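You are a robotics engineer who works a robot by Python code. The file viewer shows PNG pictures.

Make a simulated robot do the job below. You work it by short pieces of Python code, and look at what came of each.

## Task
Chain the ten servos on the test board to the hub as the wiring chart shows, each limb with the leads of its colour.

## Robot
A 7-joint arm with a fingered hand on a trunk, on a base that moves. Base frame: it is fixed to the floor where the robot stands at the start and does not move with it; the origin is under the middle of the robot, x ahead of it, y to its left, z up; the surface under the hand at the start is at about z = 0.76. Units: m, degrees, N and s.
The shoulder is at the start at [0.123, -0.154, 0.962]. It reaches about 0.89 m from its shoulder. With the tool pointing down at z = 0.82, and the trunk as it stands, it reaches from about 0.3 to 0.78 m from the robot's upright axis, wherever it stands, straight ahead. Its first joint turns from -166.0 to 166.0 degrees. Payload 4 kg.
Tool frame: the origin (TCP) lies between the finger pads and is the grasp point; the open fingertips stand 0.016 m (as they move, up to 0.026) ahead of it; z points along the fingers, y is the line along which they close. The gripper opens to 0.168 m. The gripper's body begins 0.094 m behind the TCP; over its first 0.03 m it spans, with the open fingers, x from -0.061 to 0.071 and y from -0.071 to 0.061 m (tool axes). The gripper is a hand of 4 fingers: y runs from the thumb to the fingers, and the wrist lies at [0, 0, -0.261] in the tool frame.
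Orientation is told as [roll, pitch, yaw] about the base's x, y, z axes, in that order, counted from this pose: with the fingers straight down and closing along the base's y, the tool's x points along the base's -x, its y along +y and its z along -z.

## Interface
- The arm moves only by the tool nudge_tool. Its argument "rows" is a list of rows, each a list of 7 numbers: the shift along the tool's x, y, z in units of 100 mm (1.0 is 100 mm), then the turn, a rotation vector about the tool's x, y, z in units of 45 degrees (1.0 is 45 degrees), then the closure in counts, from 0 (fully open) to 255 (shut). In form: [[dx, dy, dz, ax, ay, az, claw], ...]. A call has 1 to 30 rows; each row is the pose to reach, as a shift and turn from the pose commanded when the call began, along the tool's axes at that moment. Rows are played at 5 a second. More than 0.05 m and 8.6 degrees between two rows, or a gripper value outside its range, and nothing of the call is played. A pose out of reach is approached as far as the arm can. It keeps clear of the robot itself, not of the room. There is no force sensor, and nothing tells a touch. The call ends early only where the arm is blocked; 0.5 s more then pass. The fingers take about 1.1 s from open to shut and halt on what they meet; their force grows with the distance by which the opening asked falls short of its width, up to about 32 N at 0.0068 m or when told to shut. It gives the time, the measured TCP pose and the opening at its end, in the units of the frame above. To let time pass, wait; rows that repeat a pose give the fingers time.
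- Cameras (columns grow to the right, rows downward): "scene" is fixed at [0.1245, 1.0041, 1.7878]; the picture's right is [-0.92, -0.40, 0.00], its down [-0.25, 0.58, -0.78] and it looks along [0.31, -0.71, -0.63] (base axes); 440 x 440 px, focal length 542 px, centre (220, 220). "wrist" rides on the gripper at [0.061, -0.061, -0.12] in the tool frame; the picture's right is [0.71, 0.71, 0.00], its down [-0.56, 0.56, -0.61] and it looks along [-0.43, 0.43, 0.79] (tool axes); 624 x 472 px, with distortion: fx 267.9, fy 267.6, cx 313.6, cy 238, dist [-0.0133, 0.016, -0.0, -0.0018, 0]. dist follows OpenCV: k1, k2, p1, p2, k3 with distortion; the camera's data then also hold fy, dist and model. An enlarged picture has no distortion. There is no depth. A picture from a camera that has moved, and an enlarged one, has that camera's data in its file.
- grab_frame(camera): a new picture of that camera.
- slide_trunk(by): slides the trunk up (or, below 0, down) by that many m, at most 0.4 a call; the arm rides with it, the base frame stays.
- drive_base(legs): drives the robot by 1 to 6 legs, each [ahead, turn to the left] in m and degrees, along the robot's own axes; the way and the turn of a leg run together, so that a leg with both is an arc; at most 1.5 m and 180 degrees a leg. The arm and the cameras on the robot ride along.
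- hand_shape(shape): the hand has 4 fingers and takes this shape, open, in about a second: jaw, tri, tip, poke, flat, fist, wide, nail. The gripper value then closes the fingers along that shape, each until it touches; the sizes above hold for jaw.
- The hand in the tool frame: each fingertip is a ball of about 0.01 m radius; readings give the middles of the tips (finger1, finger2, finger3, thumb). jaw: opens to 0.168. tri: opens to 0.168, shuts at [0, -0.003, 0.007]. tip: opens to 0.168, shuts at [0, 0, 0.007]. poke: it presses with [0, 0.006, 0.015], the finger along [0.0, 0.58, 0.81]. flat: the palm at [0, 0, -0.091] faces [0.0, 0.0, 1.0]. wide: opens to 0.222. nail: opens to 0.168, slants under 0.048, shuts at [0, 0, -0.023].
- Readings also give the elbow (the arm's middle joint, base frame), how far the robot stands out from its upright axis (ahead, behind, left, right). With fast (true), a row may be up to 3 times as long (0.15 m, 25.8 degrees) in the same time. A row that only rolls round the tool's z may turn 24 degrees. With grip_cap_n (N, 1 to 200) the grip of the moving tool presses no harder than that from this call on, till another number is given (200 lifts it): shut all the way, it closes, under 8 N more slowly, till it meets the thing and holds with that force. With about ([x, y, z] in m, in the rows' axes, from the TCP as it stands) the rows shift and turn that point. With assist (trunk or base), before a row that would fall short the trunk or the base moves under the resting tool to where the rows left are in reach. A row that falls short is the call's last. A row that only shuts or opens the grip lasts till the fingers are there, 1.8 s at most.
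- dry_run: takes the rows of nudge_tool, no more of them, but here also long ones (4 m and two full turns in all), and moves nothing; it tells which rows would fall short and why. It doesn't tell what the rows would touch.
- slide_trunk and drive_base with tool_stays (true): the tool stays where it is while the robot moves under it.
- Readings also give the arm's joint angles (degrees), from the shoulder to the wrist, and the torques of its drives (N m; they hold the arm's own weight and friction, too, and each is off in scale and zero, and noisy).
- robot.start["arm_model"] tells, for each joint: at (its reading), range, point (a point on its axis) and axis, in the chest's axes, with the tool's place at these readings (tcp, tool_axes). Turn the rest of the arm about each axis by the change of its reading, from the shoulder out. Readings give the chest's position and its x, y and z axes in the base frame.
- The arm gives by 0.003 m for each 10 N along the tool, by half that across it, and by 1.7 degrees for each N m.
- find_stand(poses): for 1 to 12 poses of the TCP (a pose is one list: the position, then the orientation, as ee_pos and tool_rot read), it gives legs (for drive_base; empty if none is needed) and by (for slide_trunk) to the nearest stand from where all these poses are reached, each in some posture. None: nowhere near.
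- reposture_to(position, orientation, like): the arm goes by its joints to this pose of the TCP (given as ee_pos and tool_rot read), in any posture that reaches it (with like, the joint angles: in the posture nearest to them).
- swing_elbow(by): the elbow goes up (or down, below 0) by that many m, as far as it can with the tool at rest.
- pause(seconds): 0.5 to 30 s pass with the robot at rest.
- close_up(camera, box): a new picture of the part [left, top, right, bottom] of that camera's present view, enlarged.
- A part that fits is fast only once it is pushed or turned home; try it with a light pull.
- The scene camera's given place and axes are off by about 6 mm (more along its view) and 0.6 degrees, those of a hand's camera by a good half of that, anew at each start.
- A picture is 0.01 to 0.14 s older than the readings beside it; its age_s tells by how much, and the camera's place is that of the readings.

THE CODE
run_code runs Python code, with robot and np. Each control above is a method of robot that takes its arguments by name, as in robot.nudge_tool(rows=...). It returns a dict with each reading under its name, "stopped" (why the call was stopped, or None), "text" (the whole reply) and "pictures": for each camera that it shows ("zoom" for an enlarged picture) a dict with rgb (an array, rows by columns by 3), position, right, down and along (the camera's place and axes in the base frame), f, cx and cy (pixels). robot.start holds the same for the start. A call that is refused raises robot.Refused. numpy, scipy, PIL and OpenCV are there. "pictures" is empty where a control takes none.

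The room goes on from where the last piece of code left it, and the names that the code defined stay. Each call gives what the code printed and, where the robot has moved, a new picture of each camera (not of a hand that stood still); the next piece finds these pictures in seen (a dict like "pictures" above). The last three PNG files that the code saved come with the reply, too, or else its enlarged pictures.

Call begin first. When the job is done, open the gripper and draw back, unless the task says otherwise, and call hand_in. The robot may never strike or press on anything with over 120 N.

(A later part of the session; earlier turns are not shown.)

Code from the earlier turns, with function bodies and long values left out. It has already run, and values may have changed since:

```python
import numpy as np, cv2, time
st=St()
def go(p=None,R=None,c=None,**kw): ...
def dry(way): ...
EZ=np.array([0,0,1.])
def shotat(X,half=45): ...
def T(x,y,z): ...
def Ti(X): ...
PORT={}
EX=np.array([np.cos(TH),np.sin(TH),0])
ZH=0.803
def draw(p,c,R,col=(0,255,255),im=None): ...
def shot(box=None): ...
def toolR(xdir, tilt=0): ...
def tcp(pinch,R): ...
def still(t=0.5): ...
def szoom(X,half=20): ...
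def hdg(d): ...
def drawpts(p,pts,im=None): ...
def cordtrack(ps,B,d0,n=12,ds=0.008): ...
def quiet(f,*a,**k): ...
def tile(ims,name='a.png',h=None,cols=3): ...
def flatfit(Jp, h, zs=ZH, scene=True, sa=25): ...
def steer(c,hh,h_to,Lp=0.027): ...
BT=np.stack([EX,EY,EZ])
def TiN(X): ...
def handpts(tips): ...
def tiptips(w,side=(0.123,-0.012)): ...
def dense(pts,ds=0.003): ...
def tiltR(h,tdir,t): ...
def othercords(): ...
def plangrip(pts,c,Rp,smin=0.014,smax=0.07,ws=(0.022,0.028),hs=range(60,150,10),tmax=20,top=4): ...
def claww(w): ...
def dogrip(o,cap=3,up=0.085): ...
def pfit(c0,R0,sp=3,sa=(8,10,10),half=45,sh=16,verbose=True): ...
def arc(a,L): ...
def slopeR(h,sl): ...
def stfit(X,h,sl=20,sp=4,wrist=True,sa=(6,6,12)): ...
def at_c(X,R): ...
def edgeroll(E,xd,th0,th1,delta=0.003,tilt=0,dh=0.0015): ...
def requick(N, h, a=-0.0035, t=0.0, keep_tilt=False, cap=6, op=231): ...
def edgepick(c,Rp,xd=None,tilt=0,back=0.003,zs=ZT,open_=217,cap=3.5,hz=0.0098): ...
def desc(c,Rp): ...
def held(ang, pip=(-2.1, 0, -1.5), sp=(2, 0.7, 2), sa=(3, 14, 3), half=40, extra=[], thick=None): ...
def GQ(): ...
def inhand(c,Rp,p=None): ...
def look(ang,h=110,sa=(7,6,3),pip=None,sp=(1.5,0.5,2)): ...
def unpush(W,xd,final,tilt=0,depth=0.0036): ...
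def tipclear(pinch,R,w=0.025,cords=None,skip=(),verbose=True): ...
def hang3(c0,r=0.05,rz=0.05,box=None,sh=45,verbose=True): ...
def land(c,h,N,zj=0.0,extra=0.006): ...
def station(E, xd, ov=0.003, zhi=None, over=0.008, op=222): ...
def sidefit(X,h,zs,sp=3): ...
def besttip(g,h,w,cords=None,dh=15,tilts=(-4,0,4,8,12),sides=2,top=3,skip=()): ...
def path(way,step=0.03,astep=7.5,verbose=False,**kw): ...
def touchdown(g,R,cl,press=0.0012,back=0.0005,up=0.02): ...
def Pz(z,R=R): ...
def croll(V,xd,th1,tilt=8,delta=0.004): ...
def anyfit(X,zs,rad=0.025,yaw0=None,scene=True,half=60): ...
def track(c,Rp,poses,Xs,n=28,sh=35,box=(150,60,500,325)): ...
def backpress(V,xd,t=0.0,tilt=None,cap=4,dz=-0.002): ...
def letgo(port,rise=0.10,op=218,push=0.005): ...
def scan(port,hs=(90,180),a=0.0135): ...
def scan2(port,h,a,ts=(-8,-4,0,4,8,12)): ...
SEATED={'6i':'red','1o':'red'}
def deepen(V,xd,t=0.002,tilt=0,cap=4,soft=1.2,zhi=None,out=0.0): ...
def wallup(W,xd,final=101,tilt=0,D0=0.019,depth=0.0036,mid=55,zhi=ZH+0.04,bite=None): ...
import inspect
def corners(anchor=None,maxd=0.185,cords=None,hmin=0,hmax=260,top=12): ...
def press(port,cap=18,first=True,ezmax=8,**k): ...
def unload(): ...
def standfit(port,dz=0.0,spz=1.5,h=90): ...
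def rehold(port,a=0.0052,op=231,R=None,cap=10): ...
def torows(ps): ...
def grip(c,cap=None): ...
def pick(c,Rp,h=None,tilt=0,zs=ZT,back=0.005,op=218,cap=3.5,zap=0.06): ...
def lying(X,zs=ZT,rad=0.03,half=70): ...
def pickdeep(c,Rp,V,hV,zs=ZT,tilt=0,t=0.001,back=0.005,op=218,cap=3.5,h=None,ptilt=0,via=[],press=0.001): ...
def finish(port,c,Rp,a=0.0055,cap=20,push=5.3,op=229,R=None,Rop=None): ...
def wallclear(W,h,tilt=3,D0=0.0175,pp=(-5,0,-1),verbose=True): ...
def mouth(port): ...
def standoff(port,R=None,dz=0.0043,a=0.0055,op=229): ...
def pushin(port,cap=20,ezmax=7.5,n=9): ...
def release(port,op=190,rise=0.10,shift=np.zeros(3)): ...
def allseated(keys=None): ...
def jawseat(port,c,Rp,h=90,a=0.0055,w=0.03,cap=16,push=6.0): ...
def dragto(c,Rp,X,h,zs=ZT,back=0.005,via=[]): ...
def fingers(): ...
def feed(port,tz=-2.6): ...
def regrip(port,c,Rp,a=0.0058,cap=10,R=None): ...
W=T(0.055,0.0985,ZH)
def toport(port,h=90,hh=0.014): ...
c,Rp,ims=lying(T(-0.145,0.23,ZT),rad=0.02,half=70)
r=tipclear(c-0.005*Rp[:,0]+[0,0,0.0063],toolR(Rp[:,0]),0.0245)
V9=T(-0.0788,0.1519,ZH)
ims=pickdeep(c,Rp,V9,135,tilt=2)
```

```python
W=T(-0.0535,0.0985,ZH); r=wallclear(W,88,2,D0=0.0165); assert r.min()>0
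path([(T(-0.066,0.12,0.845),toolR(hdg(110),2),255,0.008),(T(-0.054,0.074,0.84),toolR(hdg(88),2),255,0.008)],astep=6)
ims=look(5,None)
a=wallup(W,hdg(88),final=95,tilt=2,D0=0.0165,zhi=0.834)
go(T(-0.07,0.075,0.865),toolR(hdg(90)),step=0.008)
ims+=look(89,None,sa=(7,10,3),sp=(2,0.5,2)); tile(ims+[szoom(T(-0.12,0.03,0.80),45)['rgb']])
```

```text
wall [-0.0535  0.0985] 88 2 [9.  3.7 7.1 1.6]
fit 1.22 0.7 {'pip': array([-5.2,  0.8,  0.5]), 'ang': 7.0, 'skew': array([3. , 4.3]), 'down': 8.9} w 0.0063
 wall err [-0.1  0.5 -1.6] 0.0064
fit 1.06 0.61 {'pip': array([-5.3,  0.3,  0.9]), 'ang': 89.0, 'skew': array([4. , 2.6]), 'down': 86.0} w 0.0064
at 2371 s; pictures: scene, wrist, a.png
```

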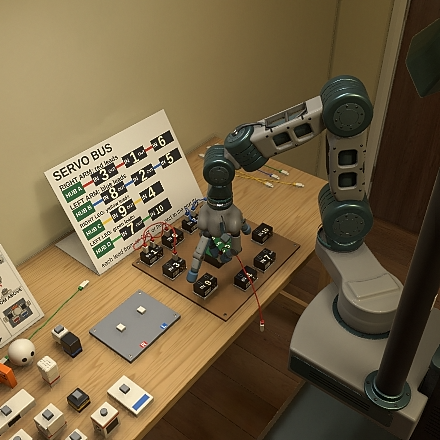

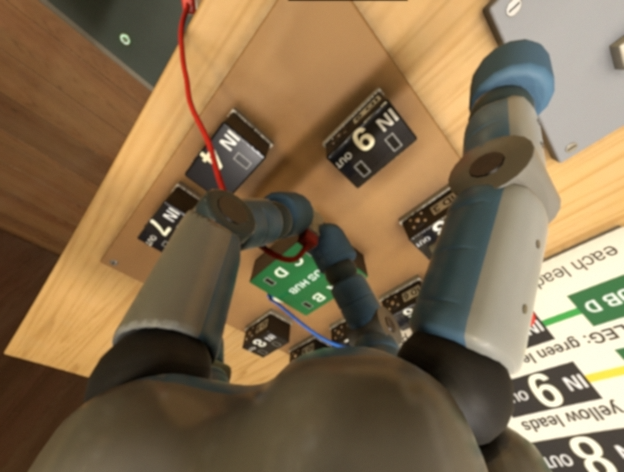

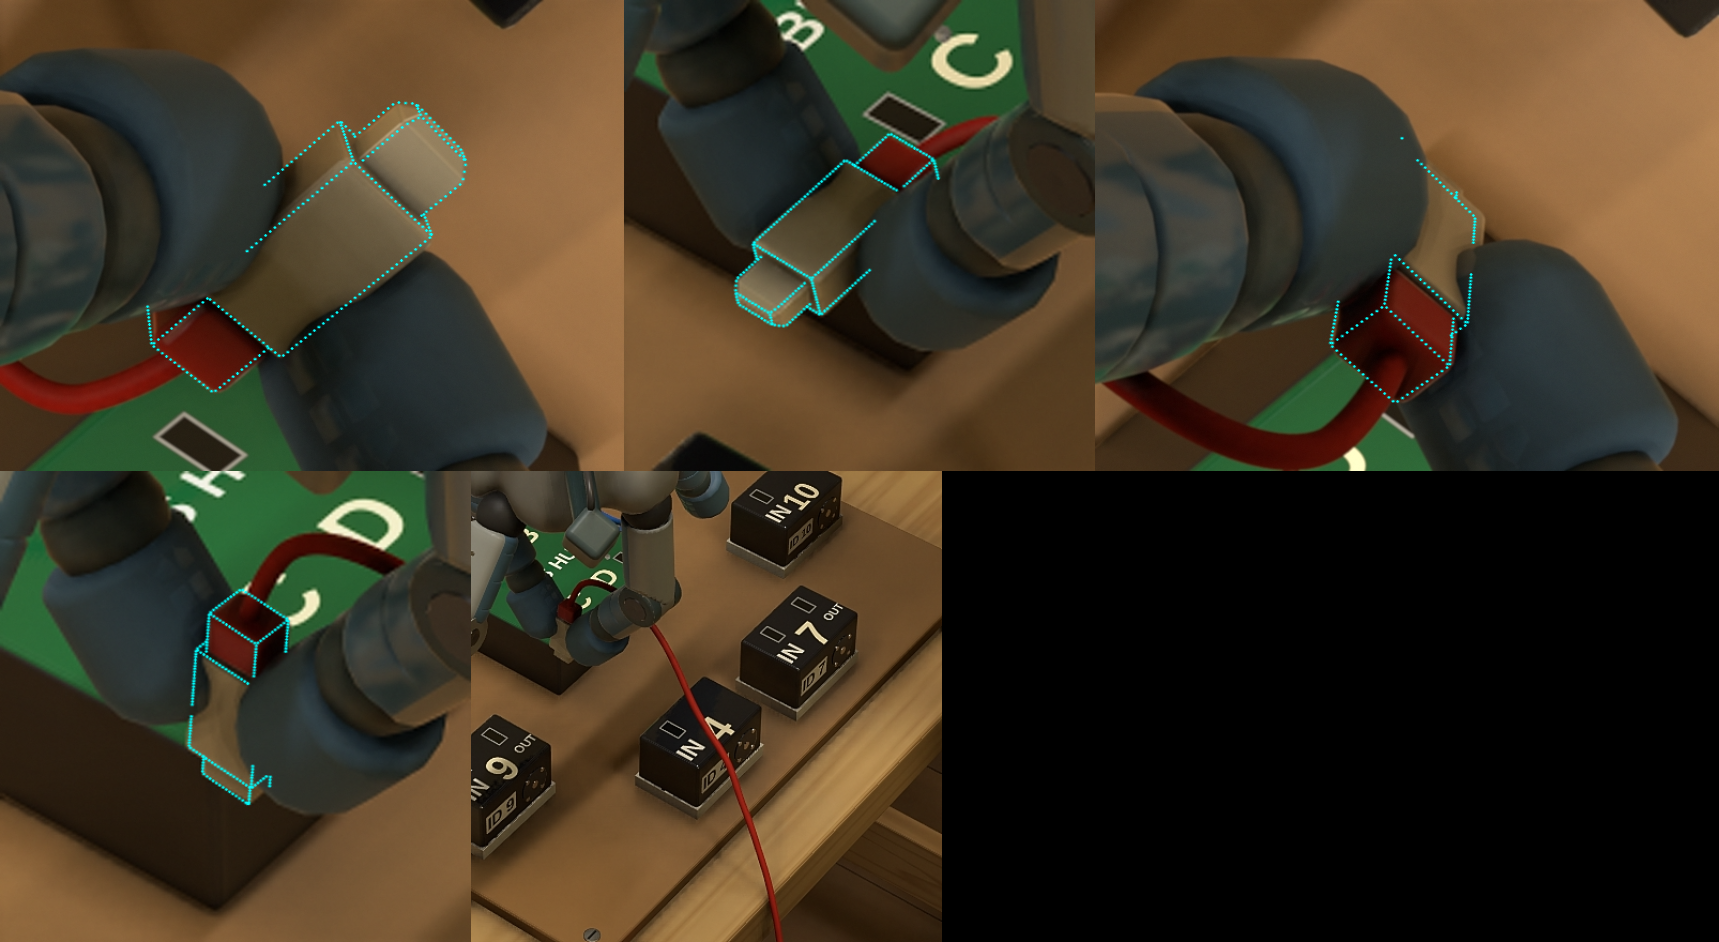

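```python
grip(255,cap=7); st.hold=(st.ct.copy(),st.Rt.copy(),dict(st.d))
R=toolR(hdg(90)); way=[(T(-0.12,0.10,0.895),R),(T(-0.165,0.13,0.915),R),(T(-0.18,0.14,0.97),R),(T(-0.18,0.14,1.03),R)]
print(dry(way)[:120])
path([(p,R_,255,0.007) for p,R_ in way[:2]]); still(1); a=szoom(T(-0.19,0.10,0.79),50); print(st.w,st.r['joint angles']); tile([a['rgb'],shot()['rgb']])
```

```text
every row is in reach
fingertips at the last pose, as now bent (base frame): [[0.449, 0.294, 1.027], [0.433, 0.193, 1.02
0.0067 [27.4, -86.4, -15.5, 131.9, -0.2, 63.8, 59.9]
at 2378 s; pictures: scene, wrist, a.png
```

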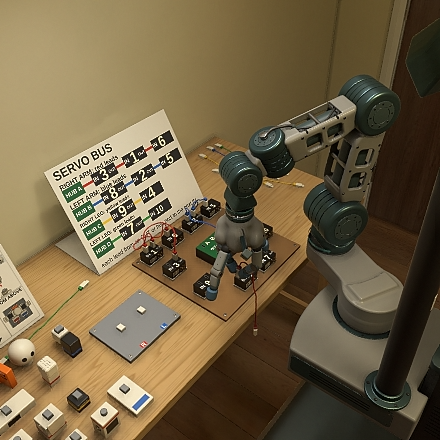

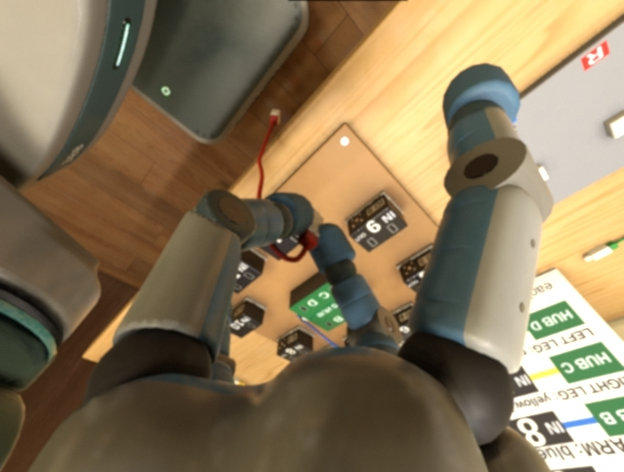

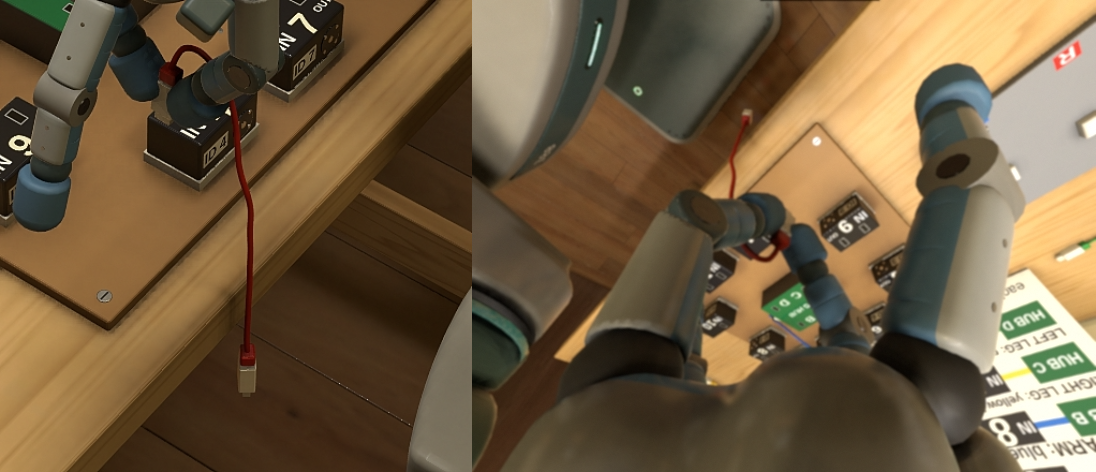

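```python
path([(T(-0.18,0.14,0.92),None,255,0.005),(T(-0.18,0.14,1.02),None,255,0.007),(T(-0.16,0.13,1.06),None,255,0.007),(T(0.01,0.045,1.068),None,255,0.01)]); still(2); print(st.w,st.r['joint angles'])
c,Rp,hh,ims=hang3(T(-0.012,0.02,0.855),r=0.04,rz=0.03); tile(ims+[szoom(T(-0.01,0.02,0.95),60)['rgb']])
```

```text
0.0067 [32.5, -55.7, 2.5, 82.5, 1.4, 94.9, 22.5]
hanging at [-0.0285  0.0291  0.8574] face normal 41.8 down 89 fit 2.39
at 2390 s; pictures: scene, wrist, a.png
```

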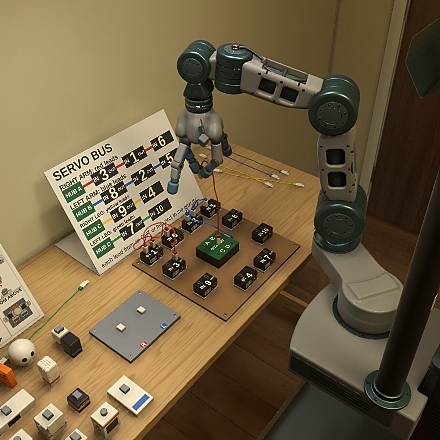

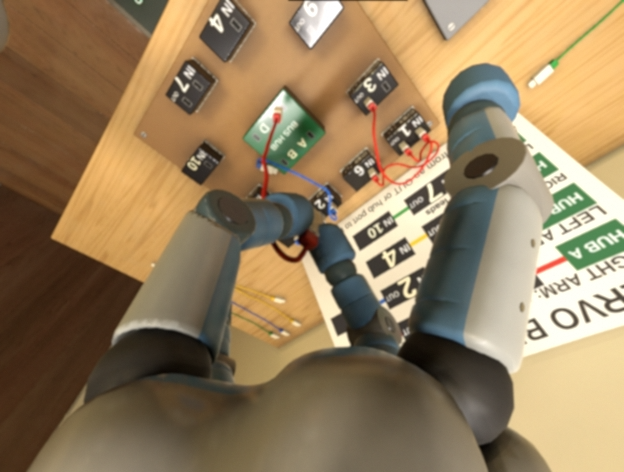

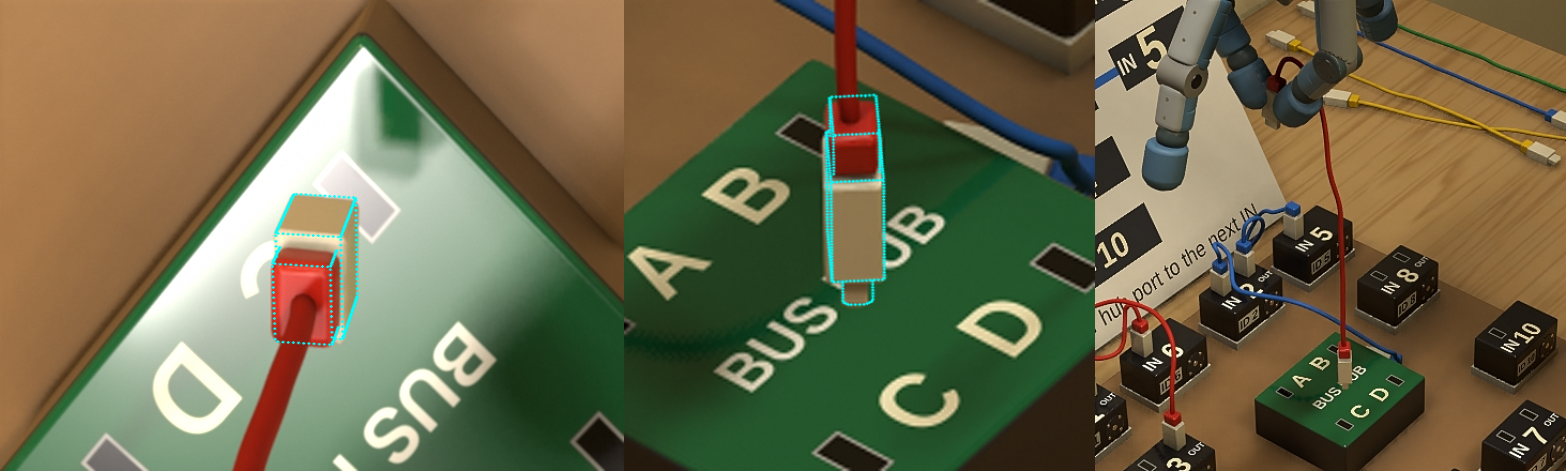

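```python
ims=allseated(['2i','2o','5i']); tile(ims+[szoom(T(0.04,-0.05,0.79),30)['rgb'],shotat(T(0.04,-0.05,0.79),70)['rgb']])
```

```text
2i seat dz -0.2 tilt [ 1.  -4.6  4.7] fit 1.51 0.71
2o seat dz 0.1 tilt [-1.3 -1.2  0.7] fit 1.19 0.77
5i seat dz -0.1 tilt [ 0.2 -2.   1.6] fit 1.39 0.76
at 2390 s; pictures: a.png
```

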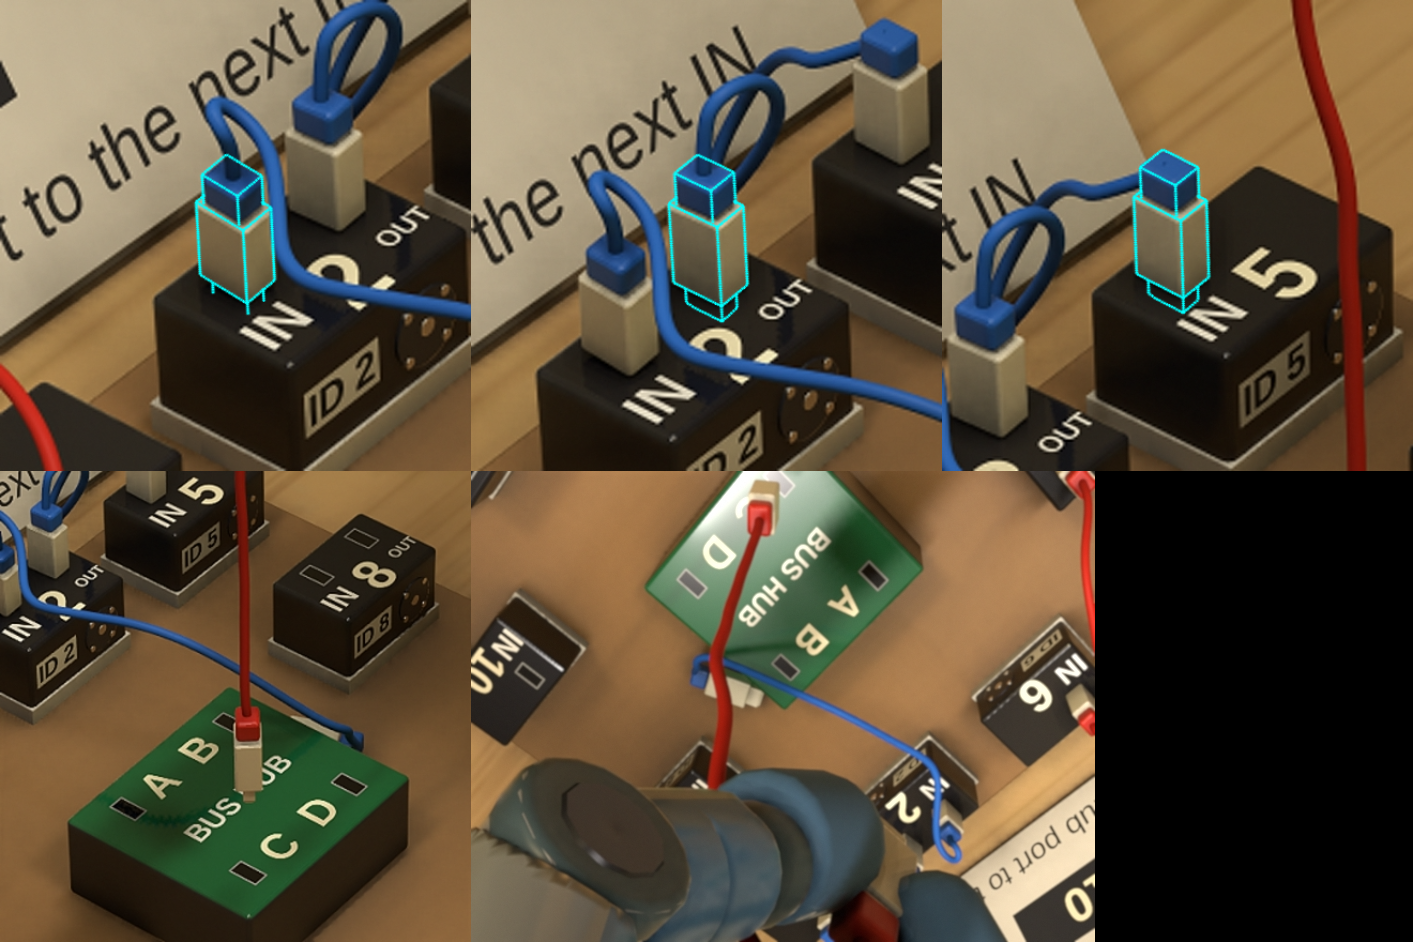

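```python
del SEATED['8o']; CORDS={}
def trace(name,col,B,d0,X,half=110,sh=36,n=29,ps=None):
    c0=st.col; st.col=col
    ps=[shotat(X,half),szoom(X,sh)] if ps is None else ps
    pts,s=cordtrack(ps,B,d0,n=n); st.col=c0; CORDS[name]=pts
    print(name,round(s,2),np.round(TiN(pts[::3])*1000).astype(int).tolist()); return [drawpts(p,pts) for p in ps]
ims=trace('R2','red',PORT['3o']+[0,0,0.027],EZ,T(0.10,0.10,0.86),half=55,sh=30)
ims+=trace('B2','blue',PORT['2i']+[0,0,0.027],EZ+0.3*EX,T(0.06,-0.05,0.80),half=60,sh=32)
tile(ims,cols=4); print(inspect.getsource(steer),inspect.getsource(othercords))
```

```text
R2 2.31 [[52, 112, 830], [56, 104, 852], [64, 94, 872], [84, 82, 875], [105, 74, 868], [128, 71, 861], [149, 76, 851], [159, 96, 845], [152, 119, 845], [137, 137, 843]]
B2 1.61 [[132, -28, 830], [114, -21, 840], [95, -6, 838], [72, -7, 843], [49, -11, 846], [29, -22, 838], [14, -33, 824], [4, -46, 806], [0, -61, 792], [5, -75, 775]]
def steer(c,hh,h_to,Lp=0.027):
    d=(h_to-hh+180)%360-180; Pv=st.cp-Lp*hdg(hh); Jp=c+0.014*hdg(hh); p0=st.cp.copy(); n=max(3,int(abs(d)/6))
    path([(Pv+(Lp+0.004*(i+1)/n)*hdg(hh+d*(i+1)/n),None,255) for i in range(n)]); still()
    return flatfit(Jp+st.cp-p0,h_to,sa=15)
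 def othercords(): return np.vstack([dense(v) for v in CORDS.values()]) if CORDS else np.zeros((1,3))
at 2390 s; pictures: a.png
```

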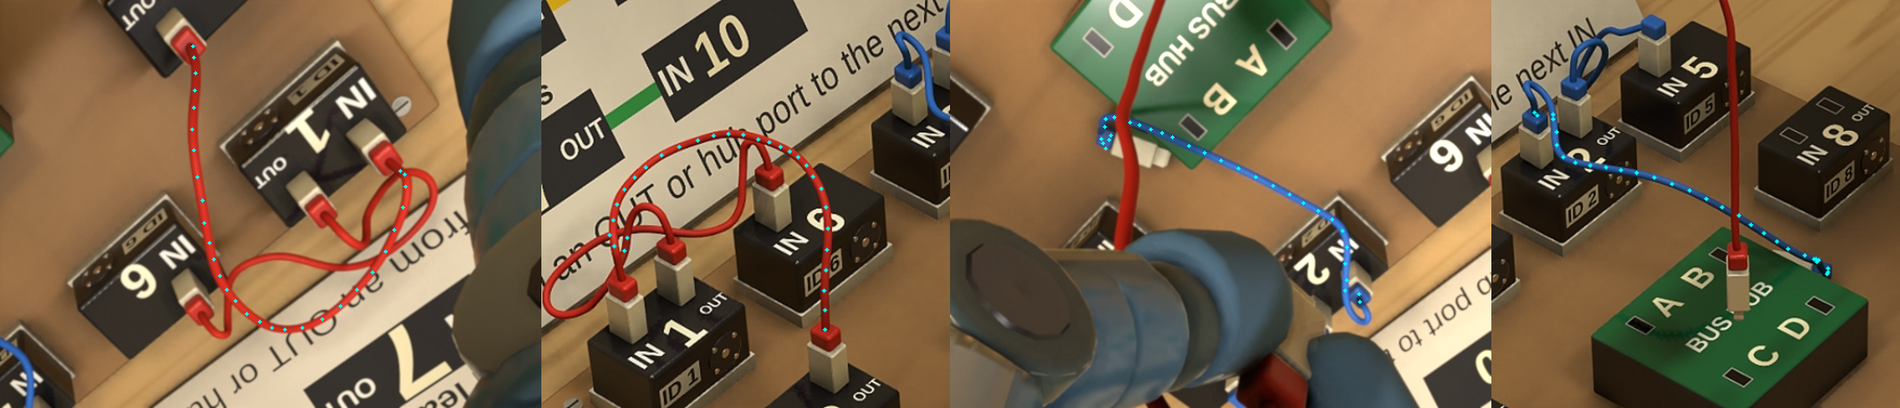

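```python
Jp,h=land(c,42,T(-0.022,0.002,ZH)); c2,Rp2,hh2,ims=flatfit(Jp,h)
if hh2>15 and hh2<90: c2,Rp2,hh2,i2=steer(c2,hh2,8); ims+=i2
print(Ti(st.p),st.w); tile(ims,cols=4)
```

```text
hanging at [-0.022   0.0044  0.8375] face normal 40.3 down 90 fit 2.36
 flat at [-0.0215  0.0032  0.8084] boot hdg 40.9 slope -3 fit 0.6 0.21
 flat at [-0.0168  0.0033  0.8086] boot hdg 33.7 slope -5 fit 0.74 0.42
[0.0563 0.0288 0.9934] 0.0067
at 2401 s; pictures: scene, wrist, a.png
```

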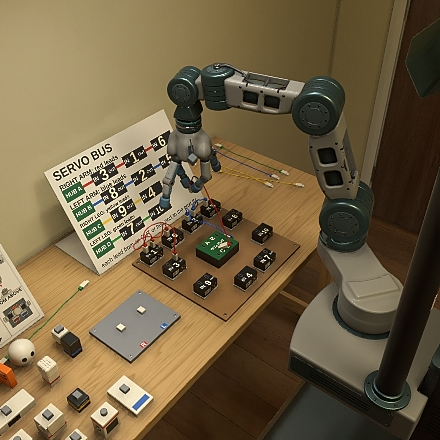

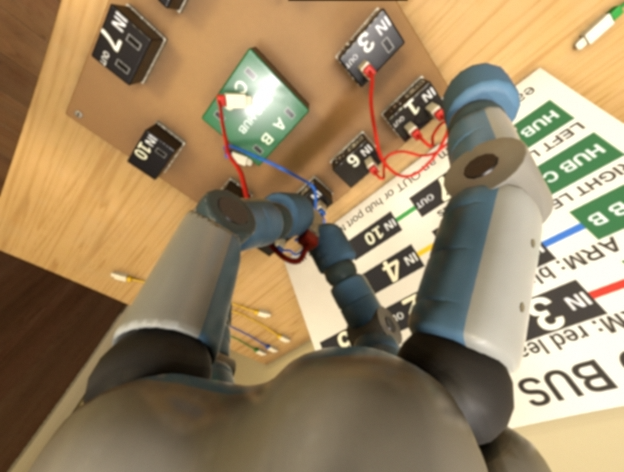

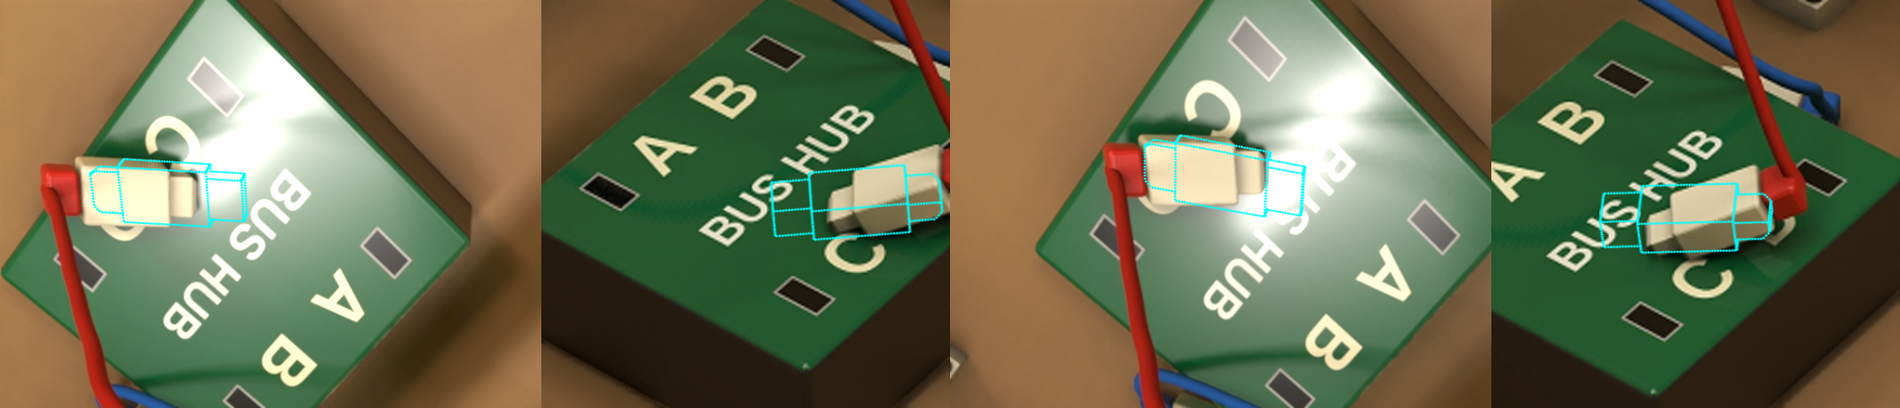

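```python
path([(T(0.02,0.02,1.005),None,255,0.004),(T(0.015,0.02,1.05),None,255,0.005)]); still(2)
c,Rp,hh,ims=hang3(T(-0.022,0.002,0.84),r=0.03,rz=0.02); off=st.cp-c; print(np.round(BT@off,4),st.w); tile(ims+[szoom(T(-0.01,0.01,0.93),50)['rgb']])
```

```text
hanging at [-0.0219  0.0041  0.8401] face normal 28.3 down 89 fit 2.54
[0.0369 0.0159 0.2099] 0.0067
at 2409 s; pictures: scene, wrist, a.png
```

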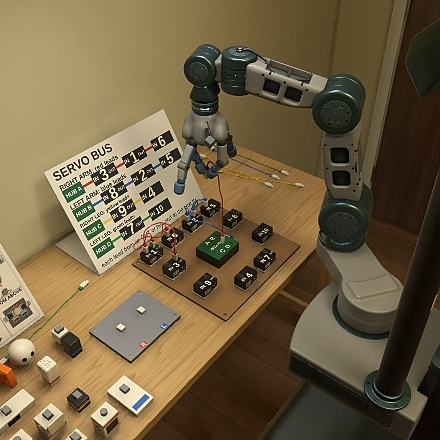

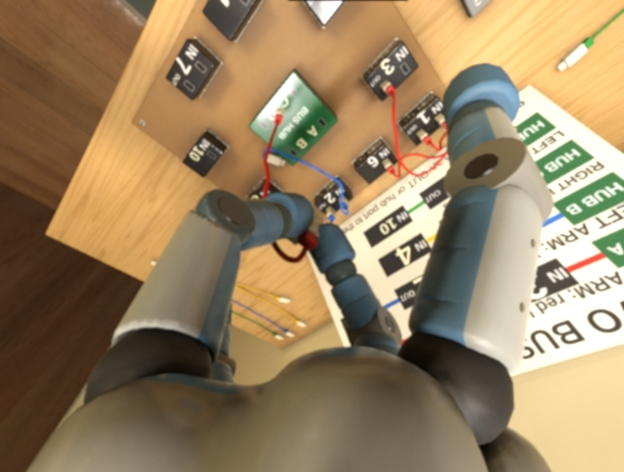

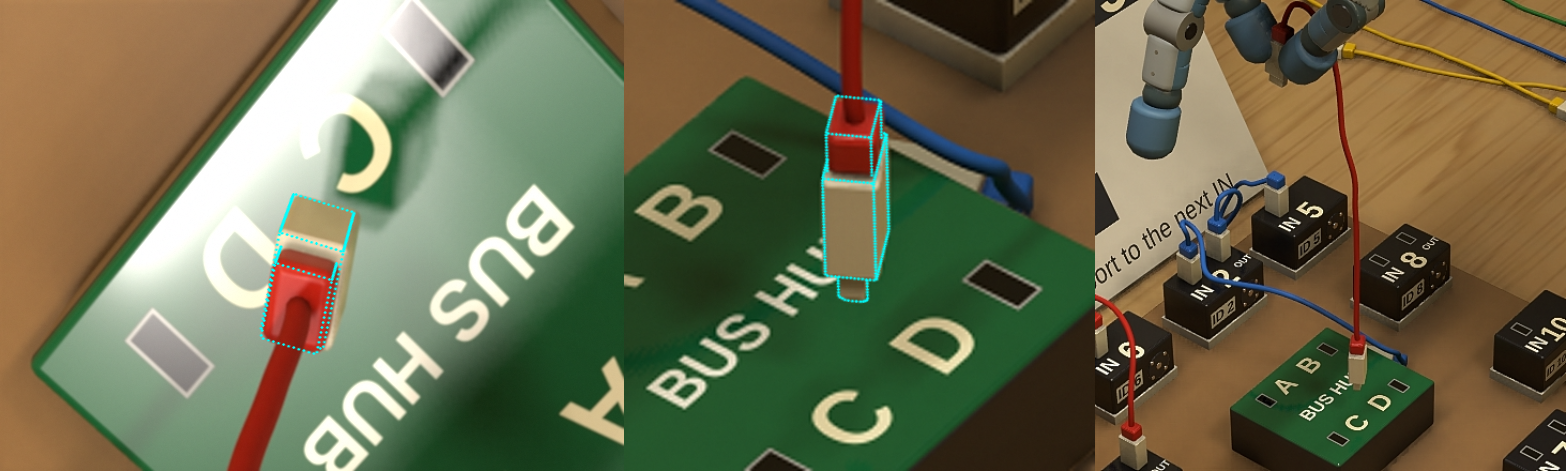

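```python
def land2(c,h,N,extra=0.02,ramp=25):
    off=st.cp-(c+0.014*EZ); L=0.031
    def J(th): t=np.radians(th); return N+L*np.sin(t)*hdg(h)+L*np.cos(t)*EZ+off
    path([(np.r_[J(0)[:2],st.cp[2]],None,255,0.012),(None,None,255),(None,None,255),(J(0)+[0,0,0.004],None,255,0.006)]); still(1.0)
    way=[(J(0),None,255,0.002)]+[(J(t)+extra*min(1,t/ramp)*hdg(h),None,255,0.004) for t in np.linspace(5,90,14)]+[(J(90)+(extra+0.003)*hdg(h)-[0,0,0.006],None,255)]
    path(way); still()
    return anyfit(N+0.017*hdg(h),N[2],rad=0.03)
c2,Rp2,ims=land2(c,24,T(-0.024,0.002,ZH)); print(Ti(st.p),st.w); tile(ims)
```

```text
plug [0.0074 0.0182 0.8071] hdg -150.2 slope 0.9 width elev 1.2 normal elev 88.5
  fit 1.72 2.53 side False
[0.0616 0.0405 0.9941] 0.0067
at 2417 s; pictures: scene, wrist, a.png
```

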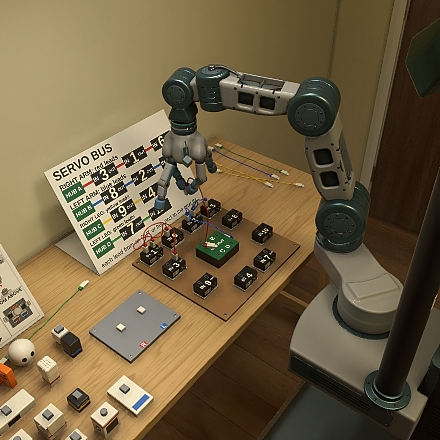

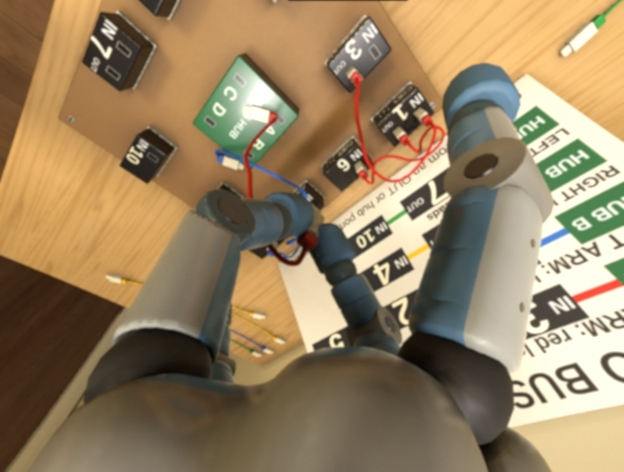

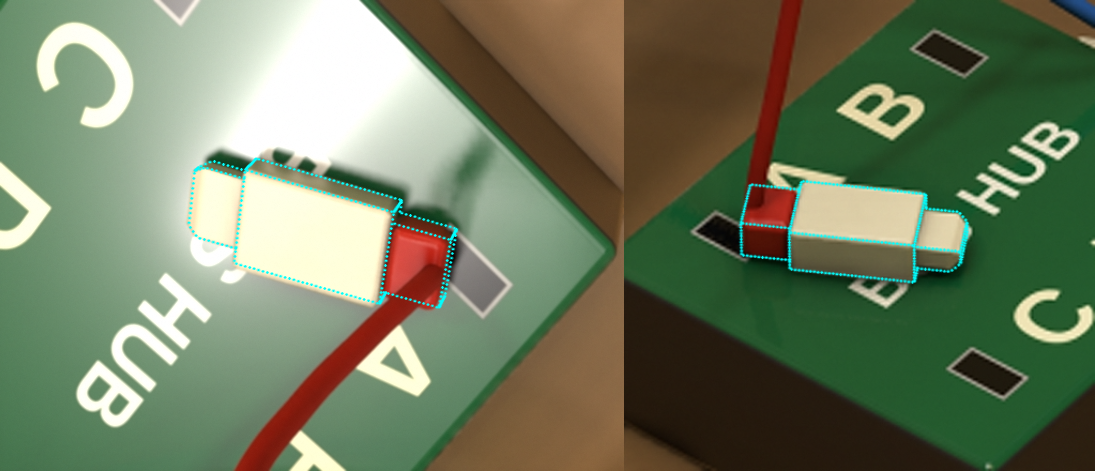

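```python
def cordclear(g,R,ws=(0.007,0.024),up=0.12,extra=None,skipc=(),verbose=True):
    C=[dense(v) for k,v in CORDS.items() if k not in skipc]+([dense(extra)] if extra is not None else []); names=[k for k in CORDS if k not in skipc]+['own']
    res={}
    for nm,Cc in zip(names,C):
        best=np.ones(5)
        for w,side in ((ws[1],(0.123,-0.012)),(ws[0],(0.11,-0.003)),(ws[0],(0.097,0.005))):
            P,Rr,F=handpts(tiptips(w,side)); H=tcp(g,R)+P@R.T
            for u in np.arange(0,up,0.008):
                d=np.linalg.norm((H+[0,0,u])[:,None]-Cc[None],axis=2).min(1)-Rr-0.0015
                best=np.minimum(best,[d[F==k].min() for k in range(5)])
        if best.min()<0.025: res[nm]=np.round(best*1000).astype(int).tolist()
    if verbose: print('  cords f1,f2,f3,th,palm',res)
    return min([min(v) for v in res.values()]+[25])
st.ct,st.Rt,st.d=st.hold
for h in (86,90,94): cordclear(PORT['3i']+[0,0,0.015],toolR(hdg(h),1))
grip(255,cap=5)
path([(T(0.035,0.10,0.965),None,255,0.009),(T(0.04,0.14,0.925),None,255,0.008),(T(0.05,0.14,0.87),None,255,0.007)]); still()
ims=look(88,None,sp=(2,0.5,1.5)); tile(ims+[szoom(T(0.03,0.08,0.83),36)['rgb'],shot([60,40,410,305])['rgb']],cols=4)
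```

```text
cords f1,f2,f3,th,palm {'R2': [89, -3, 27, 20, 48], 'B2': [193, 128, 17, 138, 135]}
  cords f1,f2,f3,th,palm {'R2': [89, -4, 24, 19, 48], 'B2': [193, 131, 14, 137, 135]}
  cords f1,f2,f3,th,palm {'R2': [89, -2, 22, 18, 48], 'B2': [193, 133, 13, 136, 135]}
fit 0.68 0.4 {'pip': array([-4.5,  0.1, -0. ]), 'ang': 83.6, 'skew': array([1.7, 9.5]), 'down': 83.2} w 0.0042
at 2424 s; pictures: scene, wrist, a.png
```

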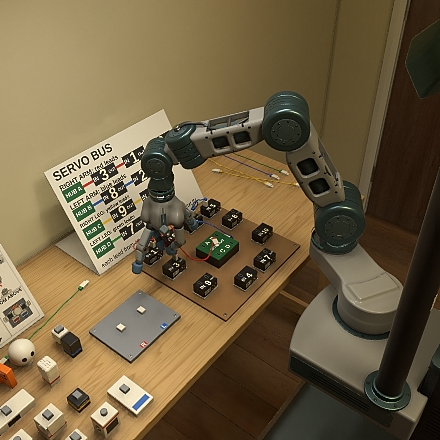

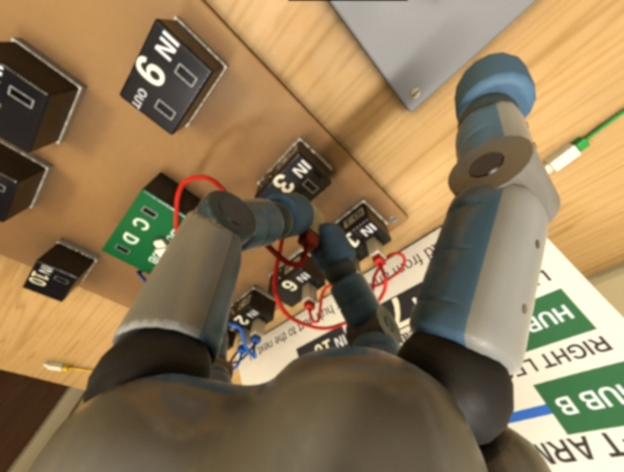

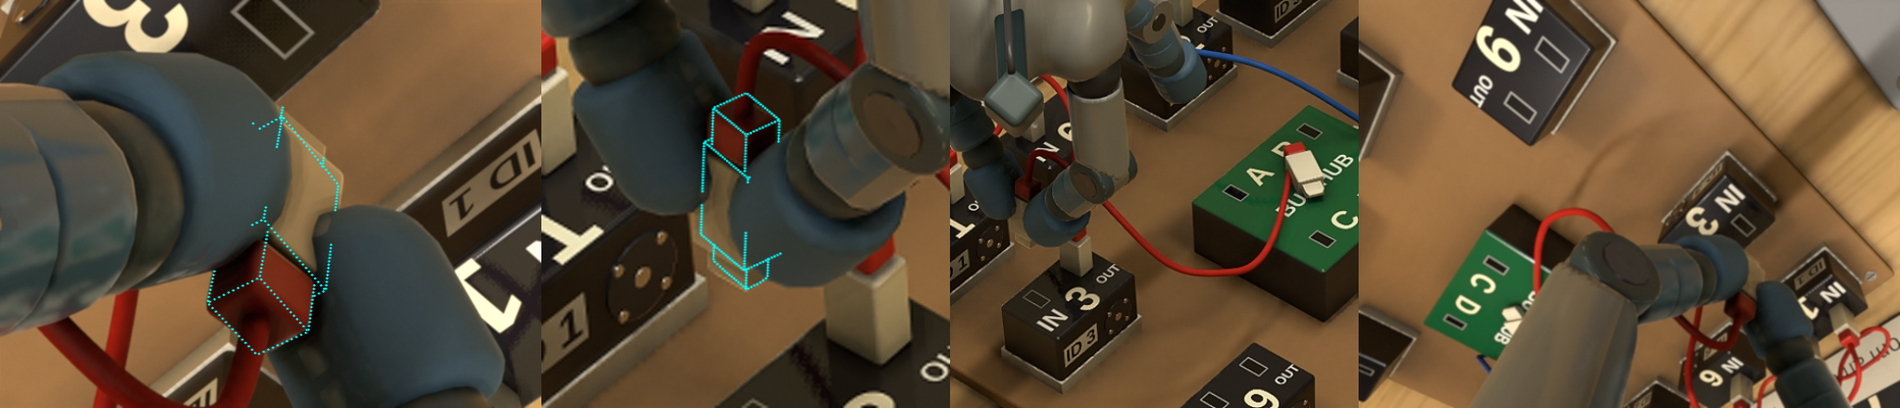

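```python
def relook(angs=(74,80,86,92),pip=None,h=None):
    if h is not None: go(None,toolR(hdg(h)),astep=5); still()
    z=szoom(st.p-[0,0,0.012],12); pp=st.d['pip'] if pip is None else pip; best=None
    for a in angs:
        p,c,Rp,d=quiet(held,a,pip=(pp[0],0,pp[2]),sa=(5,4,2.5),sp=(1.5,0.5,1.3),extra=[z]); s=st.fit+0.3*st.cc
        if best is None or s>best[0]: best=(s,p,c,Rp,d,st.ct,st.Rt,st.fit)
    s,p,c,Rp,st.d,st.ct,st.Rt,st.fit=best; print('fit',round(st.fit,2),st.d,'w',st.w); return [draw(p,c,Rp),draw(z,c,Rp)]
ims=relook(pip=(-4.8,0,0.5)); tile(ims+[szoom(st.p-[0,0,0.012],8)['rgb']])
```

```text
fit 0.86 {'pip': array([-5.3,  0.6,  0.2]), 'ang': 81.3, 'skew': array([1.3, 0.9]), 'down': 81.0} w 0.0042
at 2424 s; pictures: a.png
```

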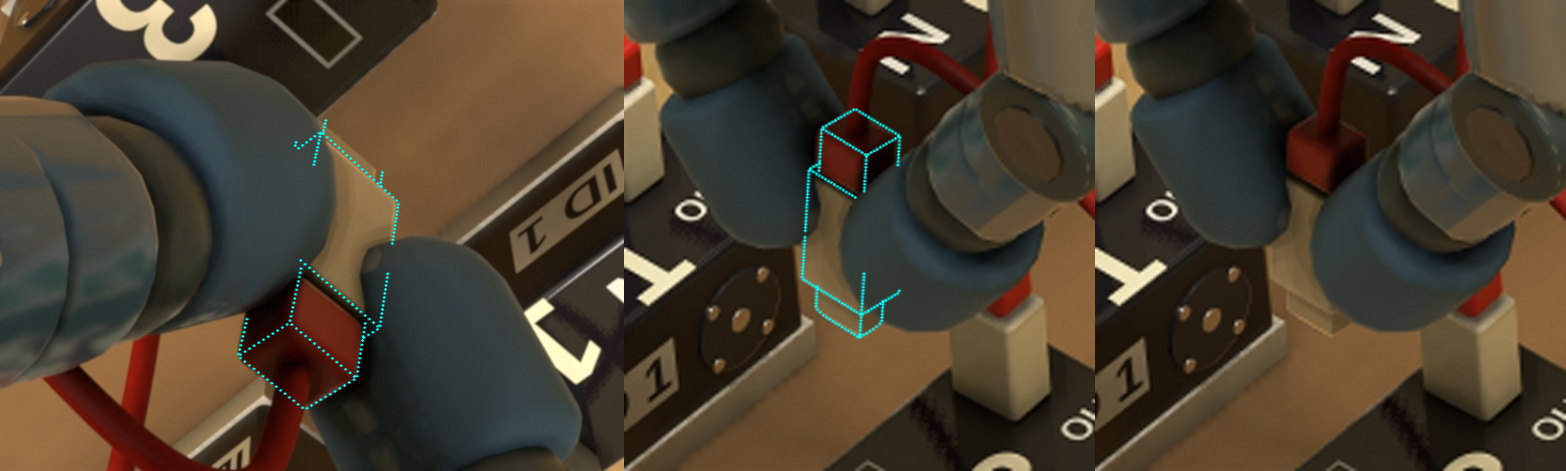

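```python
cordclear(PORT['3i']+[0,0,0.015],toolR(hdg(90),8.7))
ims=toport('3i'); ims=mouth('3i'); ims+=feed('3i'); tile(ims+[szoom(T(0.03,0.08,0.83),36)['rgb']])
```

```text
cords f1,f2,f3,th,palm {'R2': [96, -2, 26, 19, 57], 'B2': [203, 132, 19, 137, 150]}
  tool hdg 91.1 tilt 8.7
 clear f1,f2,f3,th [[40.8, 8.0, 46.7, 8.4], [33.9, 8.0, 36.1, 8.4], [27.9, 8.0, 26.7, 8.4]]
  tip [-0.7  0.4 13.9] lean [-0.2 -0.1] yaw -0.1 pip [-5.2  0.4  0.2] ang 81.5 cc 0.44 err [-0.4  1.1 -0.5]
  tip [-0.1 -0.1  4.5] lean [-0.2 -0.2] yaw -0.2 pip [-5.1  0.4  0.1] ang 81.6 cc 0.43 err [-0.4  1.6  0.5]
  tip [-0.5  0.9  1.3] lean [-0.2 -0.3] yaw -0.4 pip [-5.2  0.4  0.2] ang 81.8 cc 0.42 err [-0.5  1.9  0.6]
  tip [0.2 0.1 1.1] lean [-0.3 -0.4] yaw -0.4 pip [-5.2  0.4  0.2] ang 81.8 cc 0.38 err [-1.   1.9  0.2]
  feed [(-0.2, 0.3), (-1.8, 0.1), (-1.3, 2.0), (-2.6, 2.1)] w 0.0049
  tip [-0.1 -0.5 -2.5] lean [-1.8  0.7] yaw -0.2 pip [-4.7  0.8  0.5] ang 80.7 cc 0.41 err [-0.4  1.5  2.1]
at 2436 s; pictures: scene, wrist, a.png
```

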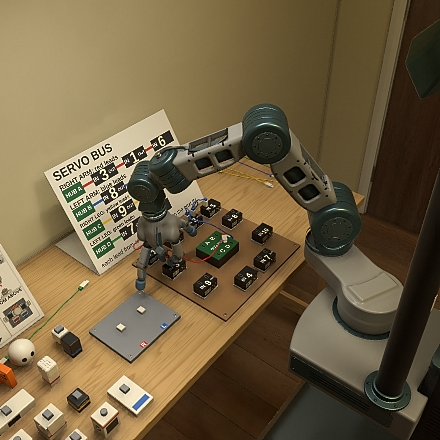

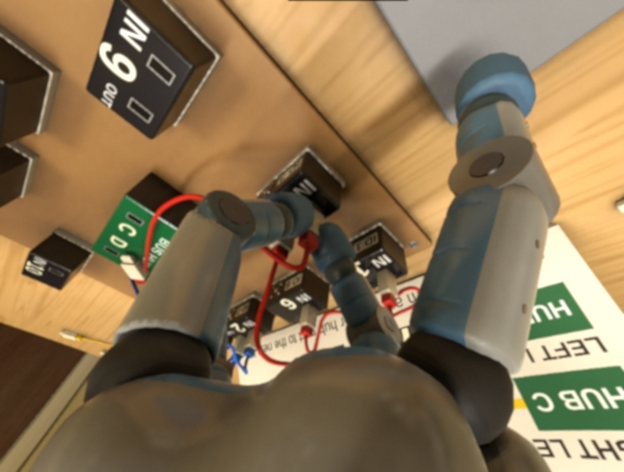

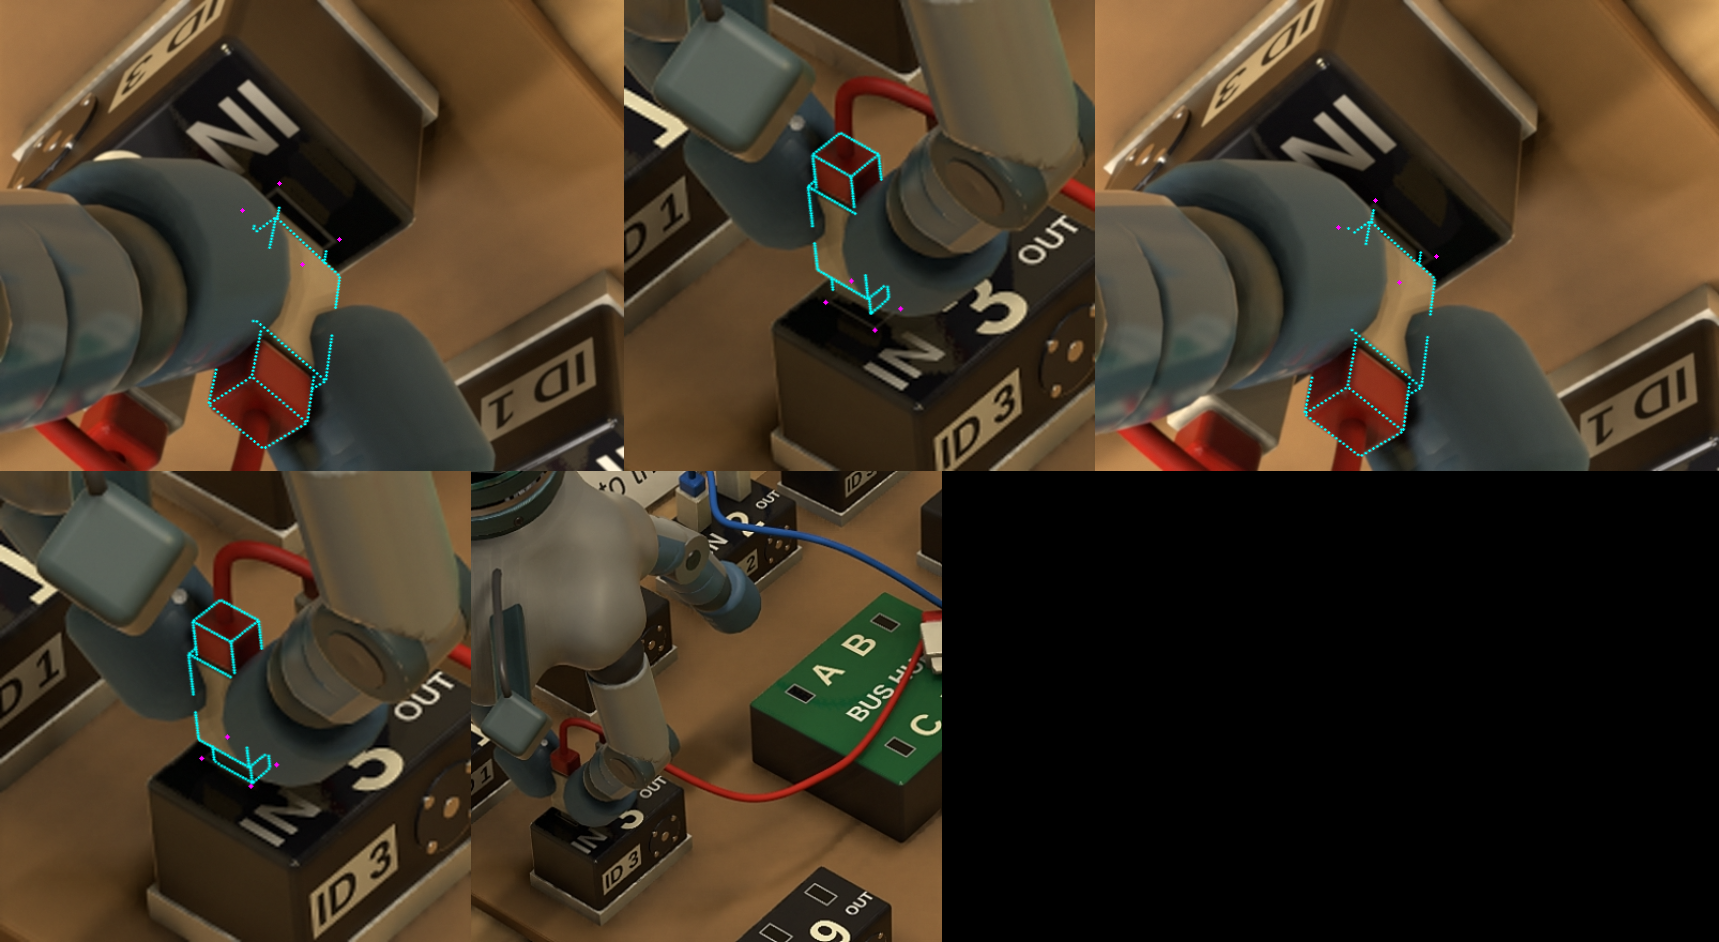

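```python
c,Rp,ims=pushin('3i',cap=18)
c,Rp,i2=standoff('3i',dz=max(0,(st.e[2]+7)/1000),op=224); tile(ims+i2+[szoom(T(0.0,-0.01,0.81),24)['rgb']])
```

```text
ez 3.9 hp 19.3 tip [-0.5  0.1 -2.5] lean [-2.9  1.2] yaw -4.9 w 0.0053
  ez 3.5 hp 17.1 tip [-0.1 -0.1 -3.1] lean [-3.2 -0.1] yaw -2.9 w 0.0054
  ez 4.5 hp 16.3 tip [ 0.2 -0.2 -3.6] lean [-3.8 -1.6] yaw -2.4 w 0.0059
  ez 3.5 hp 13.5 tip [ 0.3 -0.2 -6.7] lean [-1.2 -1.6] yaw -0.1 w 0.0056
  ez 4.9 hp 13.1 tip [ 0.2  0.  -7.1] lean [-1.4 -0.3] yaw -3.4 w 0.0056
  stand tip [-0.8  0.3 -6.5] rot [-2.5  1.5 -1.9] fit 1.38 0.67
at 2447 s; pictures: scene, wrist, a.png
```

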